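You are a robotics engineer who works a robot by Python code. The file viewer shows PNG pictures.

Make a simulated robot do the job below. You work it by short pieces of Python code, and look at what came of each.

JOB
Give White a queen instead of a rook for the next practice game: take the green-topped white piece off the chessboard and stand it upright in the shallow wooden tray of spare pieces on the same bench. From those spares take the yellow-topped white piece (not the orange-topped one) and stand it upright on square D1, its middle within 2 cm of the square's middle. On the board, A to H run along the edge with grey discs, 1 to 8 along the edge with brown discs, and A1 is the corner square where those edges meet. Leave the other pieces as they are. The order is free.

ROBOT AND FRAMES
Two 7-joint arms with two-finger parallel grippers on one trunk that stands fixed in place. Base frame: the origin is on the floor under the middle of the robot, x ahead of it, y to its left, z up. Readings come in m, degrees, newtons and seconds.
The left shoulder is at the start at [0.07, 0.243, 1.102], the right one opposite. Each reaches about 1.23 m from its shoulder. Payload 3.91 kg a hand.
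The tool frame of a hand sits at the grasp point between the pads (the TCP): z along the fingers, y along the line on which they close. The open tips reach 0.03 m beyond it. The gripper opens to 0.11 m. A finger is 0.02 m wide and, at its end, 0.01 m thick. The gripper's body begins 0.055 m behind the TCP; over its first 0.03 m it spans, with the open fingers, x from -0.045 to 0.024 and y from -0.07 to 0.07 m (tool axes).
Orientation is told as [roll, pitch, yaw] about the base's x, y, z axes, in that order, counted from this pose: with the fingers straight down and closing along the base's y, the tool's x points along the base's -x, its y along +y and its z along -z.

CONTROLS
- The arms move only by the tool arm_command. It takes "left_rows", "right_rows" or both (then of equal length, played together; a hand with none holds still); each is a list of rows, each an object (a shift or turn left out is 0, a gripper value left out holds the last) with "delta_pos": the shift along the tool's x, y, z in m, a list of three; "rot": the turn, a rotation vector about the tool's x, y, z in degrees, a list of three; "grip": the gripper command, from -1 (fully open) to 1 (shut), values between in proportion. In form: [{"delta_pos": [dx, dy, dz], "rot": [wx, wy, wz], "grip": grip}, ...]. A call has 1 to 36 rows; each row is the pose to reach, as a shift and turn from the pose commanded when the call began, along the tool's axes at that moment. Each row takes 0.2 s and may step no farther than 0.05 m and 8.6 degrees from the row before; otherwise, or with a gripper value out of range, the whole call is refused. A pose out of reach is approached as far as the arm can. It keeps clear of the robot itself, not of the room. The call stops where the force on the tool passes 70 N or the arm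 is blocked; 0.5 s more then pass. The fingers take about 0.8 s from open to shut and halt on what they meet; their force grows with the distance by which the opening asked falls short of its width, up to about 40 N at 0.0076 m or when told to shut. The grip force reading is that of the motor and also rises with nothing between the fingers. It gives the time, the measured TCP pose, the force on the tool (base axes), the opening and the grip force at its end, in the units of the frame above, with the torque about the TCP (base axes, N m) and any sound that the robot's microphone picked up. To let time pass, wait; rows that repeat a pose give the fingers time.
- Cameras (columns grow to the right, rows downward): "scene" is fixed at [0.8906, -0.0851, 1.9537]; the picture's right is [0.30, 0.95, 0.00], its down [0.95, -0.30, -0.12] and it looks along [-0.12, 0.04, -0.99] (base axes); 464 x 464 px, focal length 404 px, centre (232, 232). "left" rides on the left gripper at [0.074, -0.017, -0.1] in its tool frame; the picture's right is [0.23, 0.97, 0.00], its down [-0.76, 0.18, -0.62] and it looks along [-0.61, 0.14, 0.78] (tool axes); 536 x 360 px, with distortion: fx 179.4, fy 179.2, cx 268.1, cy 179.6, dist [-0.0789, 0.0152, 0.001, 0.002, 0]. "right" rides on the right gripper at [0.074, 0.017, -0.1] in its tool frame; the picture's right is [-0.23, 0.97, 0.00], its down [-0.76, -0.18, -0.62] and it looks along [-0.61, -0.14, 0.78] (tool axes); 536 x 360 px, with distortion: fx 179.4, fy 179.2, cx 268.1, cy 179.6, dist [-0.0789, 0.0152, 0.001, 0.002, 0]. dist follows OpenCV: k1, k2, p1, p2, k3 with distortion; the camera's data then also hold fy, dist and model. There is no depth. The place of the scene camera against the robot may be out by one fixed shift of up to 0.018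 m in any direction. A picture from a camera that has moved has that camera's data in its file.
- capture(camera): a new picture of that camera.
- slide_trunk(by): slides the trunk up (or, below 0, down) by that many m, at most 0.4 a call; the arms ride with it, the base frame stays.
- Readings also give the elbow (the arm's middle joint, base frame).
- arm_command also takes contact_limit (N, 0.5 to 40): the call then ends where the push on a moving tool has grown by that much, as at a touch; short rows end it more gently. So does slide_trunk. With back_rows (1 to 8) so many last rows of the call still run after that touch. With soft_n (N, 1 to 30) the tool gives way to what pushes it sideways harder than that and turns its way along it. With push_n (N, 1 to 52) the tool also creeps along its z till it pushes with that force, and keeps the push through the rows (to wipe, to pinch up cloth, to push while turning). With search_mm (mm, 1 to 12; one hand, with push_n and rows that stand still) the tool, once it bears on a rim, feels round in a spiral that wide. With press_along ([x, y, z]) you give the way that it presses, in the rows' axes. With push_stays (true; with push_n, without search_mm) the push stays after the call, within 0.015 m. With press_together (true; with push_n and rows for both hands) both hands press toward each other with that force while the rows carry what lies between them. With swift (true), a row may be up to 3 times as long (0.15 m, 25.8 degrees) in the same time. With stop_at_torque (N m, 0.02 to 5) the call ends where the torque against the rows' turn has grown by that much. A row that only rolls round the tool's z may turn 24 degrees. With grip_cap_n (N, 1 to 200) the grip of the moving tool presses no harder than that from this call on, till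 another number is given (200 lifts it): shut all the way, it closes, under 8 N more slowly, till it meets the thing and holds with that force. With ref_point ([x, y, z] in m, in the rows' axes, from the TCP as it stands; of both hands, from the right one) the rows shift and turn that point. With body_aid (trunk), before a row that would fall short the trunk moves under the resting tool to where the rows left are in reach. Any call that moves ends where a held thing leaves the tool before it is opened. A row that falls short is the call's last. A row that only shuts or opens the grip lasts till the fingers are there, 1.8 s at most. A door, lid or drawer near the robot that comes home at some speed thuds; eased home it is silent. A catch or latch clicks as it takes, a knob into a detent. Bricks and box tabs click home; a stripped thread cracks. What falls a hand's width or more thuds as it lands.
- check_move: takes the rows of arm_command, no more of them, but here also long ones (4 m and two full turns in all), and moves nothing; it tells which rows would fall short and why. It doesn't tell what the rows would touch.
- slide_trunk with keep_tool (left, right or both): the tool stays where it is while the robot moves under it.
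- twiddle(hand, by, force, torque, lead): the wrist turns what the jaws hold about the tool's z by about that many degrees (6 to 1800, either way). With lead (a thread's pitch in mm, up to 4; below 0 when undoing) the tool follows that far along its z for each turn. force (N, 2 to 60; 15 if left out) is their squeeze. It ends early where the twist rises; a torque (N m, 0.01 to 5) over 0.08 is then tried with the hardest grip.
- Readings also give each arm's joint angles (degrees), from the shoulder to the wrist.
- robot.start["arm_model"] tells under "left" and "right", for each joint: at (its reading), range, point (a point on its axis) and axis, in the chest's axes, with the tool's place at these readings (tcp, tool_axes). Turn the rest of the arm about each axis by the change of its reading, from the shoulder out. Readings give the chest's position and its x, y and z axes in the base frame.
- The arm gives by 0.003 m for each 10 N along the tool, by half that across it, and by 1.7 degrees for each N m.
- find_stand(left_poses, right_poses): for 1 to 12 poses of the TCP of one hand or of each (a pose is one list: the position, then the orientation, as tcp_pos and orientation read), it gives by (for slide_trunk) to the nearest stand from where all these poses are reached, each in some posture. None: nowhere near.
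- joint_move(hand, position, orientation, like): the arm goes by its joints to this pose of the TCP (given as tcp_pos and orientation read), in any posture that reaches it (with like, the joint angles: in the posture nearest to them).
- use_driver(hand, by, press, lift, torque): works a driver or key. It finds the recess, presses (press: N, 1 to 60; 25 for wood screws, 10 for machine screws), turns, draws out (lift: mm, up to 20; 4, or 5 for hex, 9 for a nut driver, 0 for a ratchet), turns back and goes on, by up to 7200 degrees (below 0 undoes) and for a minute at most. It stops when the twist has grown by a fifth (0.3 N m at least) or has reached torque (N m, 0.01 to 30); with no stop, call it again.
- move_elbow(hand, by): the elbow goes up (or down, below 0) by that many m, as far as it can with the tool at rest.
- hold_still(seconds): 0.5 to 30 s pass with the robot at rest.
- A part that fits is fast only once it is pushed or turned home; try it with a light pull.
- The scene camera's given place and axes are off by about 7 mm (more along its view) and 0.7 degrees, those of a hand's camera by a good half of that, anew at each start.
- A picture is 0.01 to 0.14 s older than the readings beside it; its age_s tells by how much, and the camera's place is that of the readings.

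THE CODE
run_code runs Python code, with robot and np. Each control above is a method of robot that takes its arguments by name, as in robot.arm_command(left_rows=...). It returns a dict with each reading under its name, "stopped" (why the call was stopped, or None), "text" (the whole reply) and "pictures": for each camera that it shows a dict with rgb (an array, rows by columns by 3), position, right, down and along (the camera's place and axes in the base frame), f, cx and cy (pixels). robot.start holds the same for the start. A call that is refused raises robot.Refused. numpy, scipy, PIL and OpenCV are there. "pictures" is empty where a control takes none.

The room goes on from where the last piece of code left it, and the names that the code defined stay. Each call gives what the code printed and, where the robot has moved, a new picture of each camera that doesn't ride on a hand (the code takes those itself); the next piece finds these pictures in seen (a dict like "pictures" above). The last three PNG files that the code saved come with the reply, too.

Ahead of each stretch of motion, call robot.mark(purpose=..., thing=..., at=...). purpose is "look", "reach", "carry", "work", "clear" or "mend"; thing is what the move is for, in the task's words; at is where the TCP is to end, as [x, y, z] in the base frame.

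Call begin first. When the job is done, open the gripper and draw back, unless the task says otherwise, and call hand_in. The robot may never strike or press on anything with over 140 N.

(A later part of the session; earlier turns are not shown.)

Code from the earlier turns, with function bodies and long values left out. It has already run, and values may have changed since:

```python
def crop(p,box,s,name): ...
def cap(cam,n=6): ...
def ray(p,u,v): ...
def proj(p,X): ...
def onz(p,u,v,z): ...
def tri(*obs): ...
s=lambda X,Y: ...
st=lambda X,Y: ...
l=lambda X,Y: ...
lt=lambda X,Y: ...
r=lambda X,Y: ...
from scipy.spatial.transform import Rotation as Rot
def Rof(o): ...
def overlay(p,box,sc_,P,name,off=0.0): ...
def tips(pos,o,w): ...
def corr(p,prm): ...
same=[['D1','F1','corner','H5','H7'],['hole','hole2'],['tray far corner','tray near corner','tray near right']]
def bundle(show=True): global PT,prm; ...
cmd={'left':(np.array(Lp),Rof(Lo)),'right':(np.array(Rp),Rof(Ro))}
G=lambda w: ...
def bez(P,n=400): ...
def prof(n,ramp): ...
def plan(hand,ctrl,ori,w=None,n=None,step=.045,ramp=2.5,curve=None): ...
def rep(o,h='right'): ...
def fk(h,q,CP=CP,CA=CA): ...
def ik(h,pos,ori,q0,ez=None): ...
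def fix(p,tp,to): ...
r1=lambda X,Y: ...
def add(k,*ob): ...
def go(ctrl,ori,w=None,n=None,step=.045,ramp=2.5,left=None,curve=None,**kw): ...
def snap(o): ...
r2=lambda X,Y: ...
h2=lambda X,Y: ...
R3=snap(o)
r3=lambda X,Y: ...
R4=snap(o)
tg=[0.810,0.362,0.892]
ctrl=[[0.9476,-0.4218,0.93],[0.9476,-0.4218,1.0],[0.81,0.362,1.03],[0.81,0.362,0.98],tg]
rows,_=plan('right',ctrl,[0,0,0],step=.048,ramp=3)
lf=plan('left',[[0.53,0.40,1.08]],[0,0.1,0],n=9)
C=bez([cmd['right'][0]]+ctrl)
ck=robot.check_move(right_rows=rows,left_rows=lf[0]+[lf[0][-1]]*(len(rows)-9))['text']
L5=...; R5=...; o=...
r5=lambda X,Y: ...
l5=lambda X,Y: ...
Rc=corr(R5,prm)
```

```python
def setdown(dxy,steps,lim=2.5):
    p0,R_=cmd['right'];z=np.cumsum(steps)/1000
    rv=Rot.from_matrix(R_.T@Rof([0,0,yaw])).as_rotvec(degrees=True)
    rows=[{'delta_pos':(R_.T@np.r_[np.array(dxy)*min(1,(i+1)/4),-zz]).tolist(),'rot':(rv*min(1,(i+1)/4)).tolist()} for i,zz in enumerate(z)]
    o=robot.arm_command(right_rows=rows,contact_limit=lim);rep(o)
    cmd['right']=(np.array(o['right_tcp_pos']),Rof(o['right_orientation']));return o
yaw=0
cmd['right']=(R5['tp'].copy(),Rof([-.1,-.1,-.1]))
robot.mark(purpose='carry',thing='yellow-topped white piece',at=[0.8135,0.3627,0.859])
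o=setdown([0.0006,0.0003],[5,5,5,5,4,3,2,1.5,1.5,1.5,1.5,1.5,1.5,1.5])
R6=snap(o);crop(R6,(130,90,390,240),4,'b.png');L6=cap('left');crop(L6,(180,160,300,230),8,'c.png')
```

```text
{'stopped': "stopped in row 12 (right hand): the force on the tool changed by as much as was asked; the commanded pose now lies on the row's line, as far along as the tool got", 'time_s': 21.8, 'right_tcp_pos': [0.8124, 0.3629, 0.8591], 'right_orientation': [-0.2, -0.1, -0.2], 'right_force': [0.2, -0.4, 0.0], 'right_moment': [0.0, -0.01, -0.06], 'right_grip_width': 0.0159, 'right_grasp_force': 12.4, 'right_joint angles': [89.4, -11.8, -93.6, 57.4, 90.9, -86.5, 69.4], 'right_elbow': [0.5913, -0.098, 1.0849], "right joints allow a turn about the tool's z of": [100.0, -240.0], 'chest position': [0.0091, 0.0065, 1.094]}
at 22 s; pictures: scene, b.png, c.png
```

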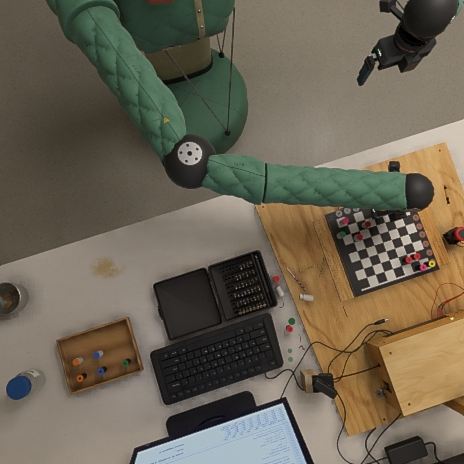

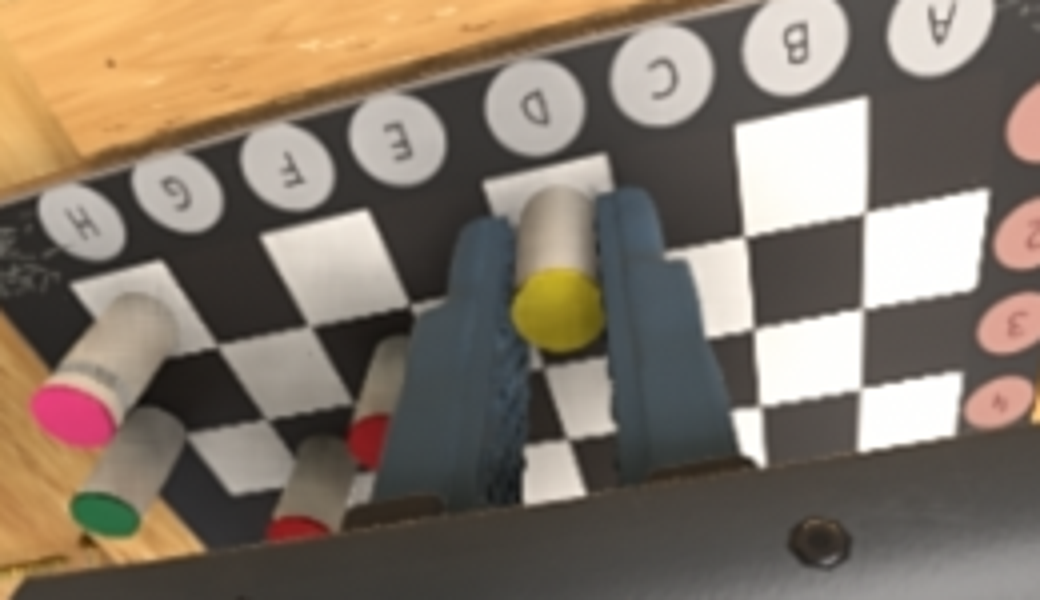

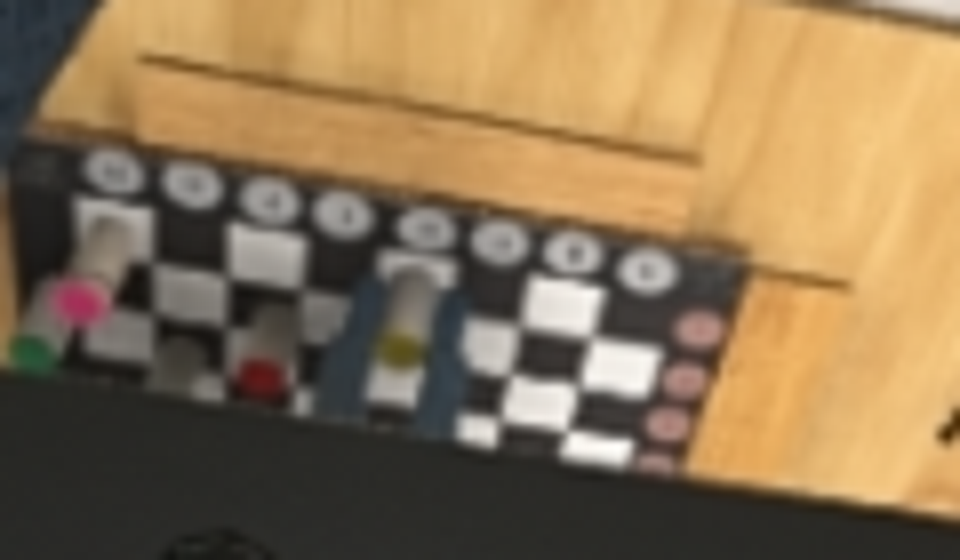

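```python
p=cmd['right'][0]
robot.mark(purpose='clear',thing='yellow-topped white piece',at=p.tolist())
o=robot.arm_command(right_rows=[{'grip':G(.032)}]);rep(o)
if o['right_grip_width']>.028:
    tg=[0.845,0.2415,0.903]
    a=np.r_[p[:2],0.895]
    C=np.vstack([np.linspace(p,a,50)[:-1],bez([a,np.r_[p[:2],0.945],[tg[0],tg[1],0.95],tg])])
    robot.mark(purpose='reach',thing='green-topped white piece',at=tg)
    o=go(None,[0,0,10],curve=C,step=.025,ramp=3)
    R7=snap(o);print(R7['raw']-R7['position']);overlay(corr(R7,prm),(200,70,440,230),4,[PT[k] for k in('green top','green base','pink top','red G3','red E2','D1')],'a.png',.5)
    L7=cap('left');crop(L7,(160,160,300,230),7,'c.png')
```

```text
{'stopped': None, 'time_s': 23.2, 'right_tcp_pos': [0.812, 0.3636, 0.8584], 'right_orientation': [-0.3, -0.1, -0.2], 'right_force': [0.5, -0.2, 0.1], 'right_mean force': [-0.02, 0.09, -0.12], 'right_moment': [0.02, 0.0, 0.01], 'right_grip_width': 0.0321, 'right_grasp_force': 0.1, 'right_joint angles': [89.3, -11.9, -93.6, 57.3, 90.9, -86.5, 69.3], 'right_elbow': [0.5904, -0.0964, 1.0863], "right joints allow a turn about the tool's z of": [100.0, -240.0], 'chest position': [0.0091, 0.0065, 1.094]}
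{'stopped': None, 'time_s': 25.8, 'right_tcp_pos': [0.8455, 0.2429, 0.903], 'right_orientation': [0.2, 0.1, 10.2], 'right_force': [-0.5, -0.3, -0.2], 'right_moment': [0.07, 0.01, -0.02], 'right_grip_width': 0.0321, 'right_grasp_force': 0.1, 'right_joint angles': [91.8, 0.6, -92.0, 68.1, 92.3, -88.3, 57.2], 'right_elbow': [0.6103, -0.2114, 1.1098], "right joints allow a turn about the tool's z of": [110.0, -220.0], 'chest position': [0.0089, 0.0053, 1.0938]}
[ 0.0002071  -0.00061435 -0.00078773]
at 26 s; pictures: scene, a.png, c.png
```

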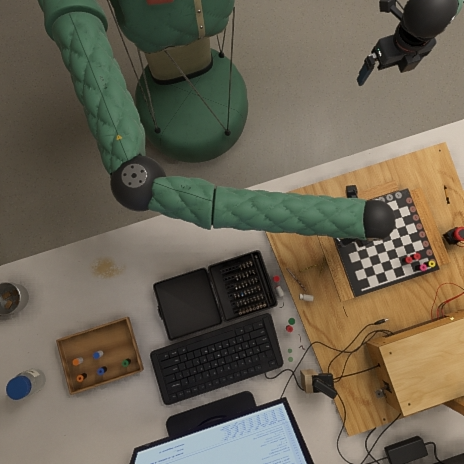

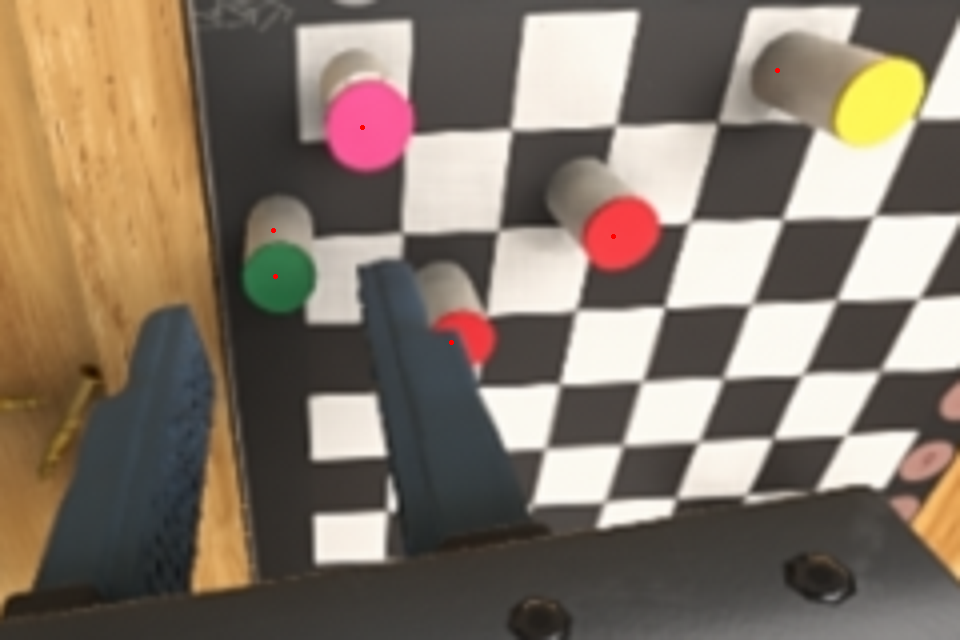

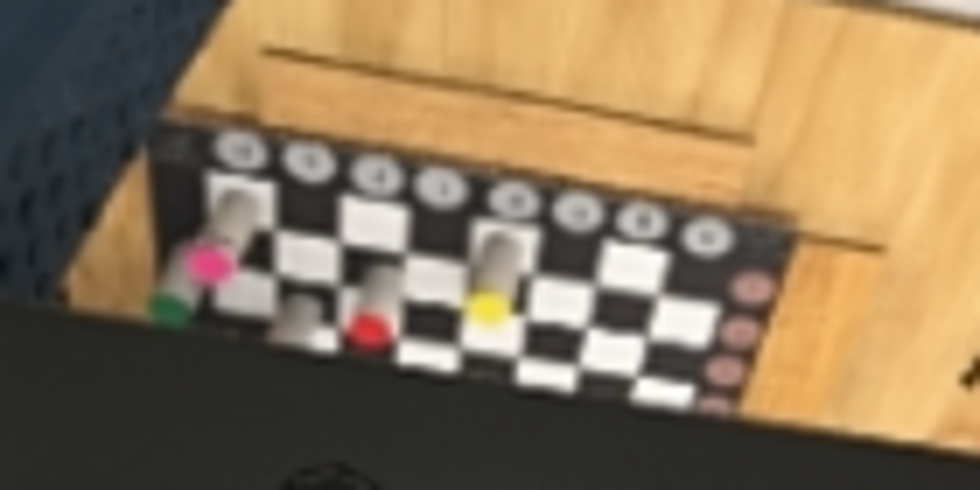

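```python
Rc=corr(R7,prm);g=onz(Rc,200+279/4-.5,70+277/4-.5,PT['green top'][2]);print(g)
tg=[0.8448,0.2412,0.860]
robot.mark(purpose='reach',thing='green-topped white piece',at=tg)
o=go([tg],[0,0,10],n=5,ramp=2)
R8=snap(o);crop(R8,(200,80,350,230),6,'a.png')
```

```text
[0.84463528 0.24222387 0.85548559]
{'stopped': None, 'time_s': 27.1, 'right_tcp_pos': [0.8462, 0.2408, 0.8605], 'right_orientation': [0.2, 0.2, 10.2], 'right_force': [-0.3, 0.3, 0.5], 'right_moment': [0.0, -0.01, 0.0], 'right_grip_width': 0.0321, 'right_grasp_force': 0.0, 'right_joint angles': [89.2, 0.5, -92.8, 67.8, 90.1, -86.6, 57.1], 'right_elbow': [0.6125, -0.2104, 1.0874], "right joints allow a turn about the tool's z of": [110.0, -220.0], 'chest position': [0.009, 0.0053, 1.0938]}
at 27 s; pictures: scene, a.png
```

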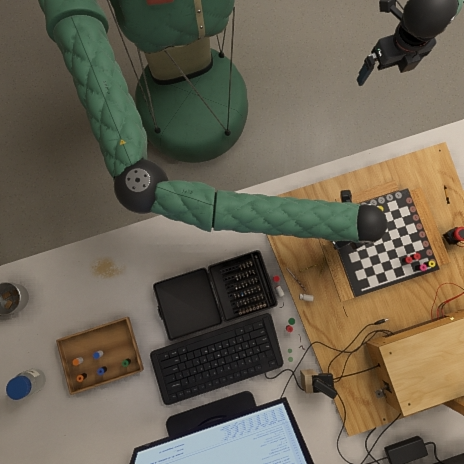

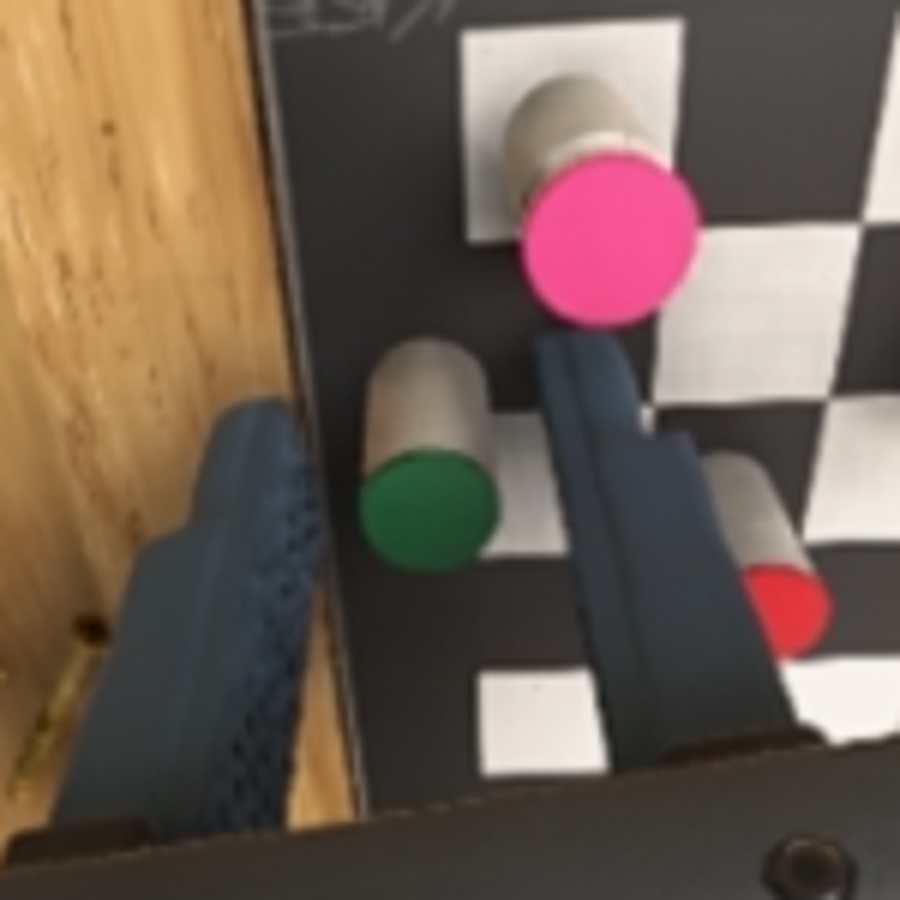

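```python
o=robot.arm_command(right_rows=[{'grip':1}],grip_cap_n=15);rep(o)
R9=snap(o);crop(R9,(200,80,350,230),5,'a.png')
if .013<o['right_grip_width']<.019:
    p=cmd['right'][0];tg=[0.926,-0.431,0.872]
    a=np.r_[p[:2],0.895]
    C=np.vstack([np.linspace(p,a,50)[:-1],bez([a,np.r_[p[:2],0.94],np.r_[p[:2],0.99],[tg[0],tg[1],1.0],[tg[0],tg[1],0.95],tg])])
    rows,_=plan('right',None,[0,0,0],curve=C,step=.048,ramp=3)
    ck=robot.check_move(right_rows=rows)['text'];print(ck)
    if 'every row is in reach' in ck:
        robot.mark(purpose='carry',thing='green-topped white piece',at=tg)
        o=go(None,[0,0,0],curve=C,step=.048,ramp=3)
        R10=snap(o);crop(R10,(80,30,360,230),4,'b.png')
```

```text
{'stopped': None, 'time_s': 29.0, 'right_tcp_pos': [0.8461, 0.2412, 0.8608], 'right_orientation': [0.0, 0.0, 10.3], 'right_force': [-0.2, 0.6, 1.1], 'right_mean force': [-0.07, 0.03, 0.02], 'right_moment': [-0.02, 0.05, 0.0], 'right_grip_width': 0.0162, 'right_grasp_force': 11.7, 'right_joint angles': [89.2, 0.5, -92.8, 67.9, 89.9, -86.6, 57.2], 'right_elbow': [0.6125, -0.2104, 1.0874], "right joints allow a turn about the tool's z of": [110.0, -220.0], 'chest position': [0.0089, 0.0053, 1.0938]}
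every row is in reach
{'stopped': None, 'time_s': 34.8, 'right_tcp_pos': [0.9293, -0.4297, 0.868], 'right_orientation': [0.5, 0.2, 0.3], 'right_force': [-0.6, -0.9, 0.2], 'right_moment': [0.02, -0.01, -0.01], 'right_grip_width': 0.0162, 'right_grasp_force': 12.0, 'right_joint angles': [89.3, 48.1, -92.1, 74.5, 90.6, -86.9, 26.0], 'right_elbow': [0.462, -0.6201, 1.0906], "right joints allow a turn about the tool's z of": [140.0, -190.0], 'chest position': [0.0105, 0.0014, 1.0949]}
at 35 s; pictures: scene, a.png, b.png
```

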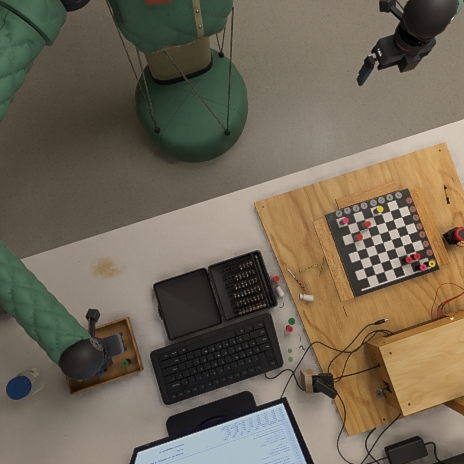

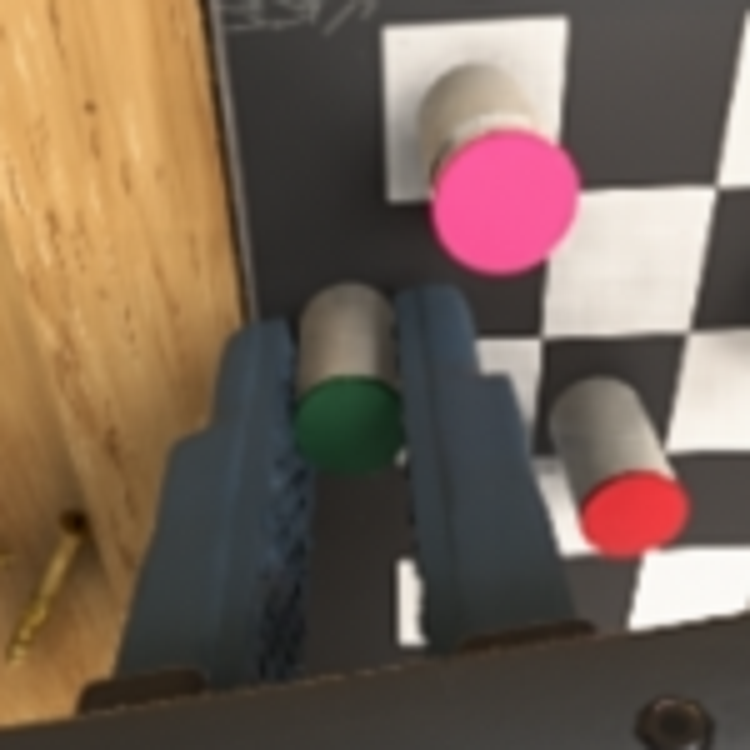

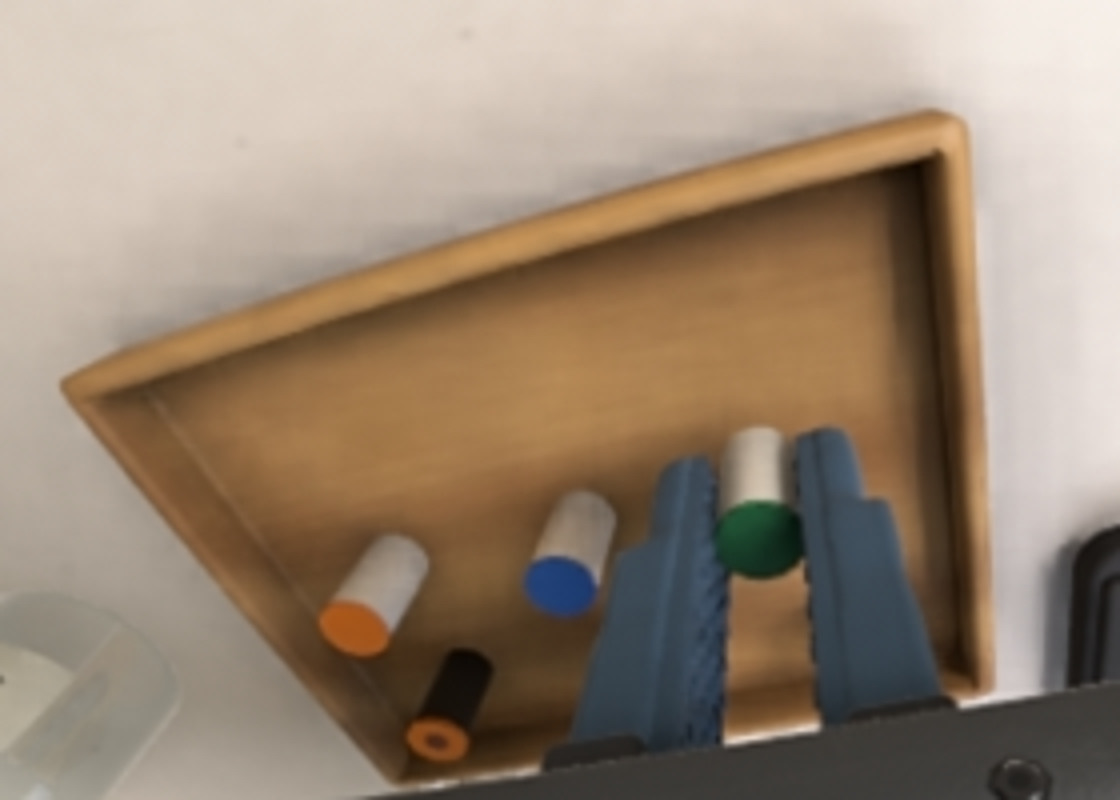

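```python
yaw=0.3
cmd['right']=(R10['tp'].copy(),Rof([.4,.15,.3]))
robot.mark(purpose='carry',thing='green-topped white piece',at=[0.929,-0.430,0.842])
o=setdown([0,0],[5,5,5,4,3,2,1.5,1.5,1.5,1.5,1.5,1.5])
R11=snap(o);crop(R11,(80,30,360,230),4,'b.png')
```

```text
{'stopped': "stopped in row 9 (right hand): the force on the tool changed by as much as was asked; the commanded pose now lies on the row's line, as far along as the tool got", 'time_s': 37.0, 'right_tcp_pos': [0.9304, -0.4294, 0.8428], 'right_orientation': [-0.4, -0.1, 0.5], 'right_force': [-0.4, -0.3, 1.9], 'right_moment': [0.03, 0.05, 0.0], 'right_grip_width': 0.0162, 'right_grasp_force': 12.2, 'right_joint angles': [87.7, 48.0, -92.2, 74.6, 89.0, -85.5, 26.3], 'right_elbow': [0.458, -0.6185, 1.0792], "right joints allow a turn about the tool's z of": [140.0, -190.0], 'chest position': [0.0103, 0.0016, 1.0949]}
at 37 s; pictures: scene, b.png
```

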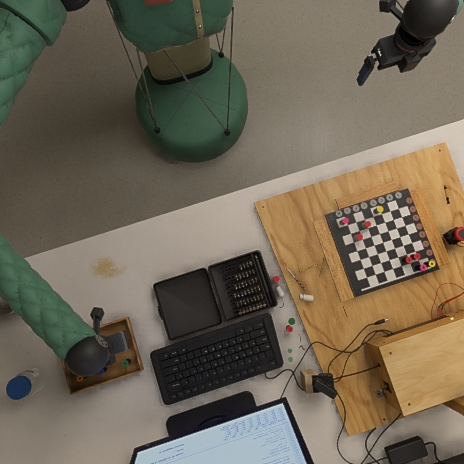

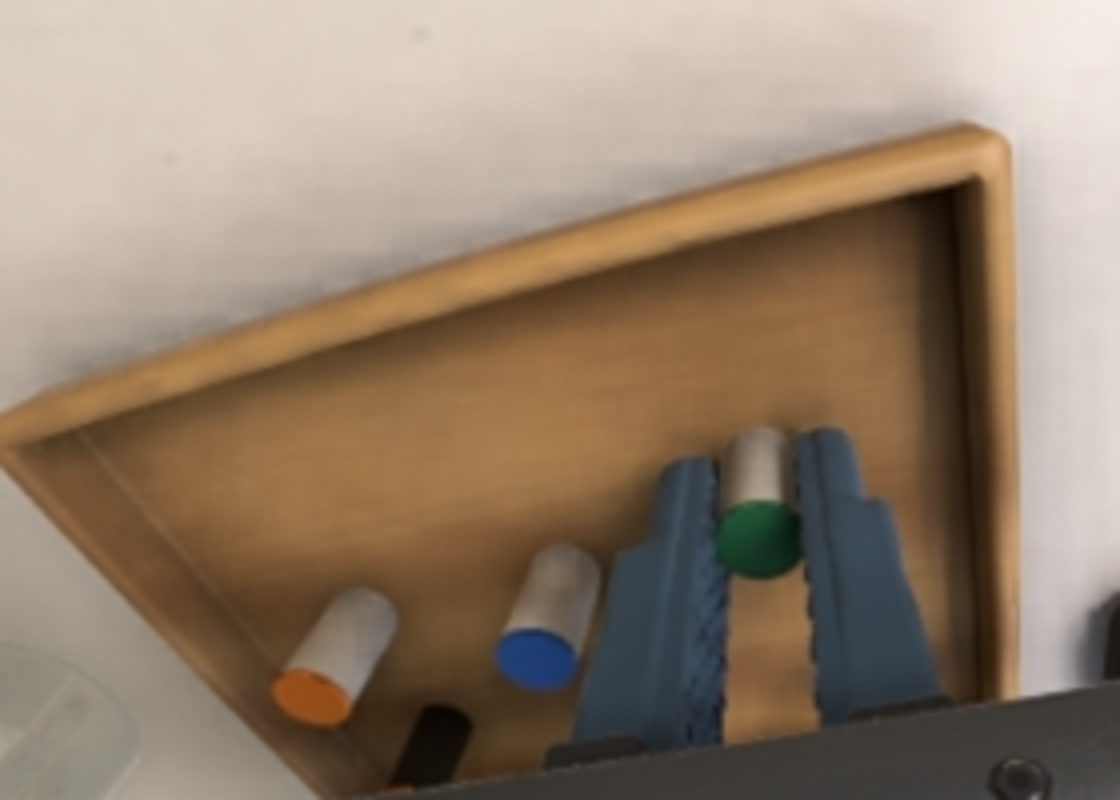

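```python
p=cmd['right'][0];tg=[0.82,-0.42,1.03]
robot.mark(purpose='clear',thing='green-topped white piece',at=tg)
o=robot.arm_command(right_rows=[{'grip':G(.033)}]);rep(o)
if o['right_grip_width']>.028:
    cmd['right']=(p,Rof(o['right_orientation']))
    a=np.r_[p[:2],0.885]
    C=np.vstack([np.linspace(p,a,50)[:-1],bez([a,np.r_[p[:2],0.97],tg])])
    rows,end=plan('right',None,[0,0,0],curve=C,step=.04,ramp=3)
    for r_ in rows:
        if r_['delta_pos'][2]<-.11: r_['grip']=-1
    o=robot.arm_command(right_rows=rows);rep(o);cmd['right']=end
    R12=snap(o);crop(R12,(170,110,330,230),6,'a.png')
    S2=cap('scene');crop(S2,(310,175,460,315),7,'board.png');crop(S2,(45,305,155,405),8,'tray.png')
    Rc=corr(R7,prm);zb=PT['D1'][2]
    sq=np.mean([onz(Rc,200+X/4-.5,70+Y/4-.5,zb) for X,Y in[(750,9),(859,6),(719,123),(819,120)]],0)
    print('yellow off D1 middle',(onz(Rc,200+878/4-.5,70+101/4-.5,zb+.033)-sq)[:2])
```

```text
{'stopped': None, 'time_s': 37.8, 'right_tcp_pos': [0.9302, -0.4299, 0.8428], 'right_orientation': [-0.4, 0.0, 0.5], 'right_force': [-0.9, 0.0, -0.2], 'right_mean force': [-0.15, 0.05, 0.63], 'right_moment': [0.02, 0.0, -0.01], 'right_grip_width': 0.0329, 'right_grasp_force': 0.0, 'right_joint angles': [87.7, 48.0, -92.2, 74.6, 89.0, -85.6, 26.3], 'right_elbow': [0.4576, -0.6182, 1.0785], "right joints allow a turn about the tool's z of": [140.0, -190.0], 'chest position': [0.0105, 0.0015, 1.0949]}
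{'stopped': None, 'time_s': 40.0, 'right_tcp_pos': [0.8178, -0.4185, 1.0308], 'right_orientation': [0.0, -0.1, -0.1], 'right_force': [-0.1, 0.2, 0.1], 'right_moment': [0.04, -0.02, -0.01], 'right_grip_width': 0.1101, 'right_grasp_force': 0.0, 'right_joint angles': [98.0, 57.6, -87.1, 93.0, 94.6, -98.8, 36.0], 'right_elbow': [0.3868, -0.6763, 1.1427], "right joints allow a turn about the tool's z of": [130.0, -200.0], 'chest position': [0.0084, 0.0011, 1.0974]}
yellow off D1 middle [-0.00027155 -0.00038476]
at 40 s; pictures: scene, a.png, board.png, tray.png
```

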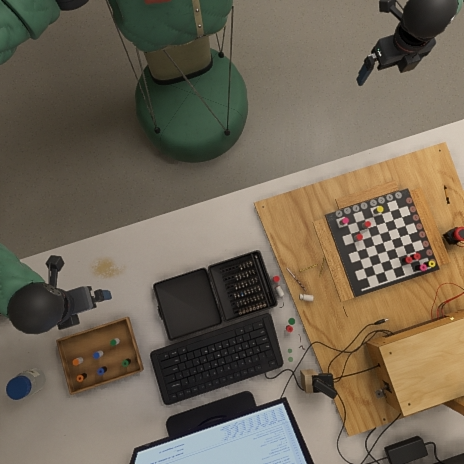

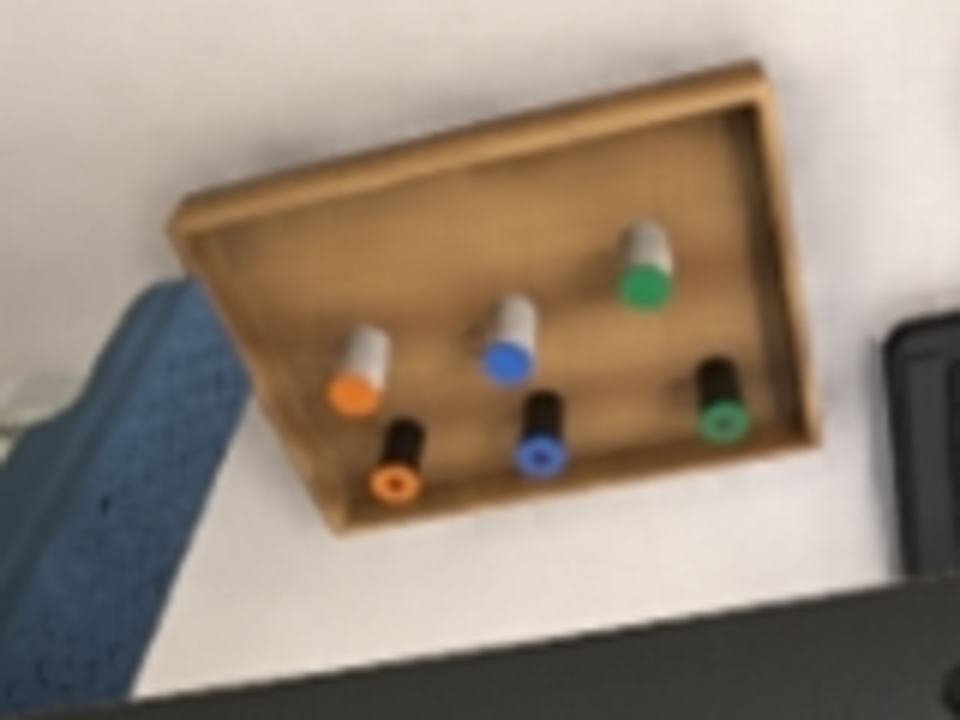

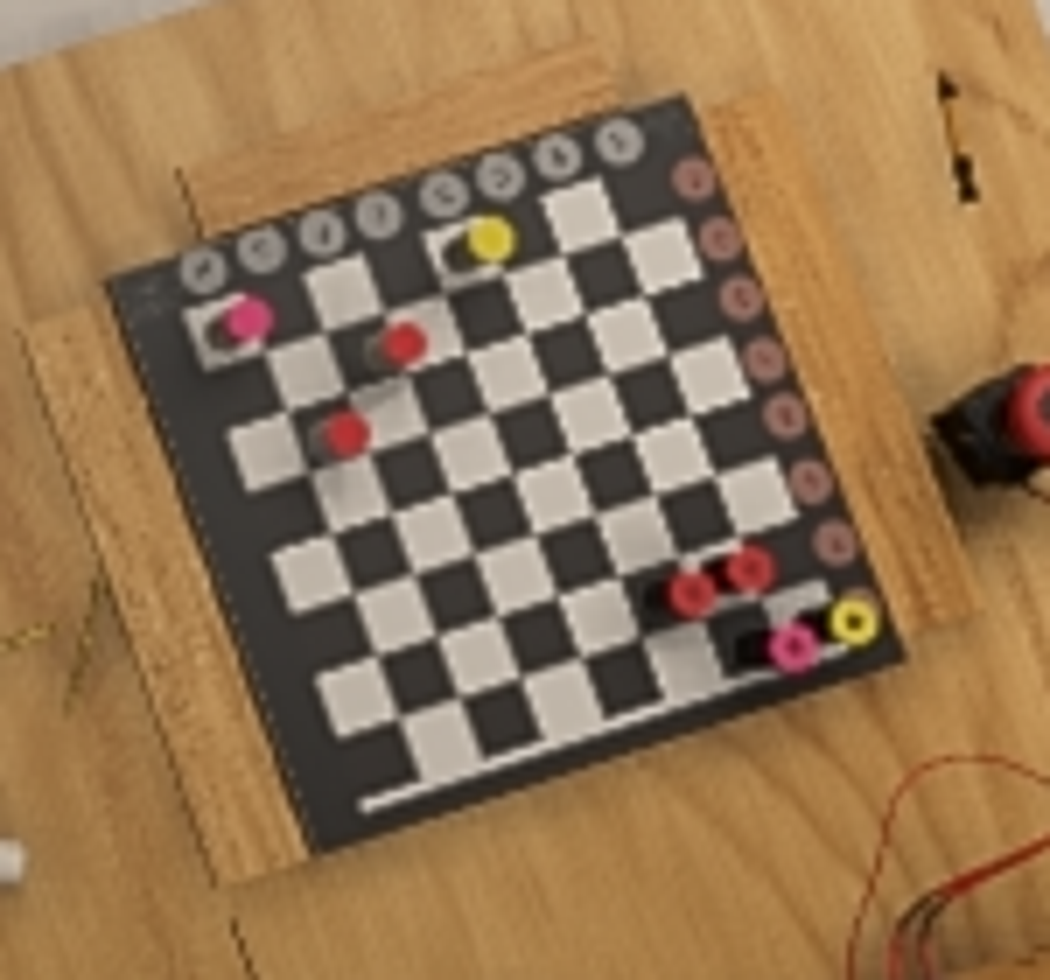

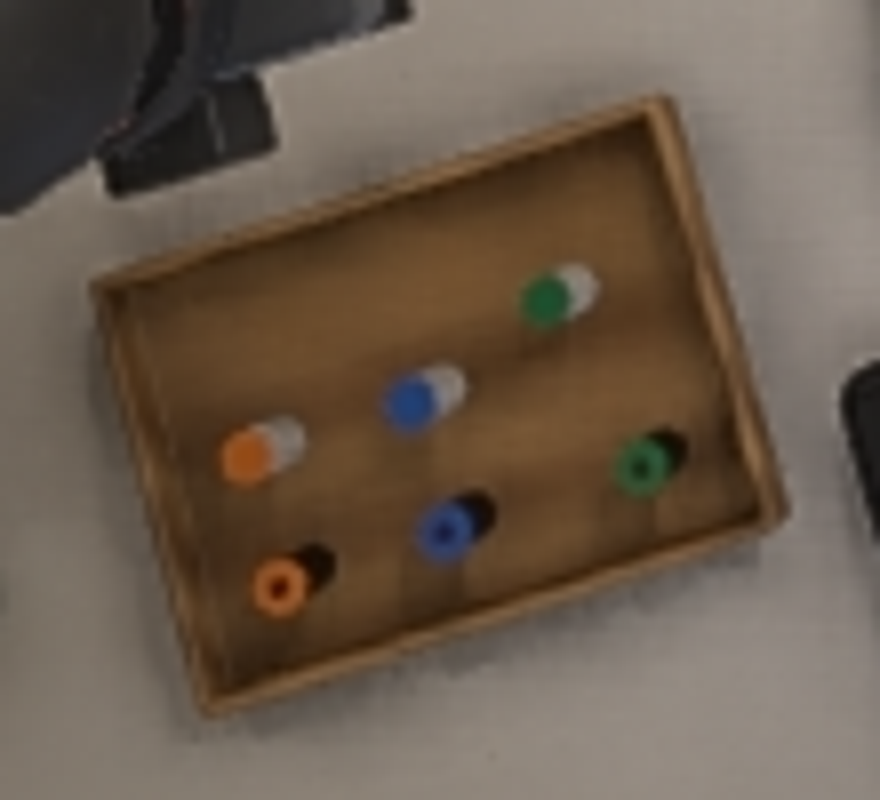

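Request:
hand_in()

```text
Handed in.
```

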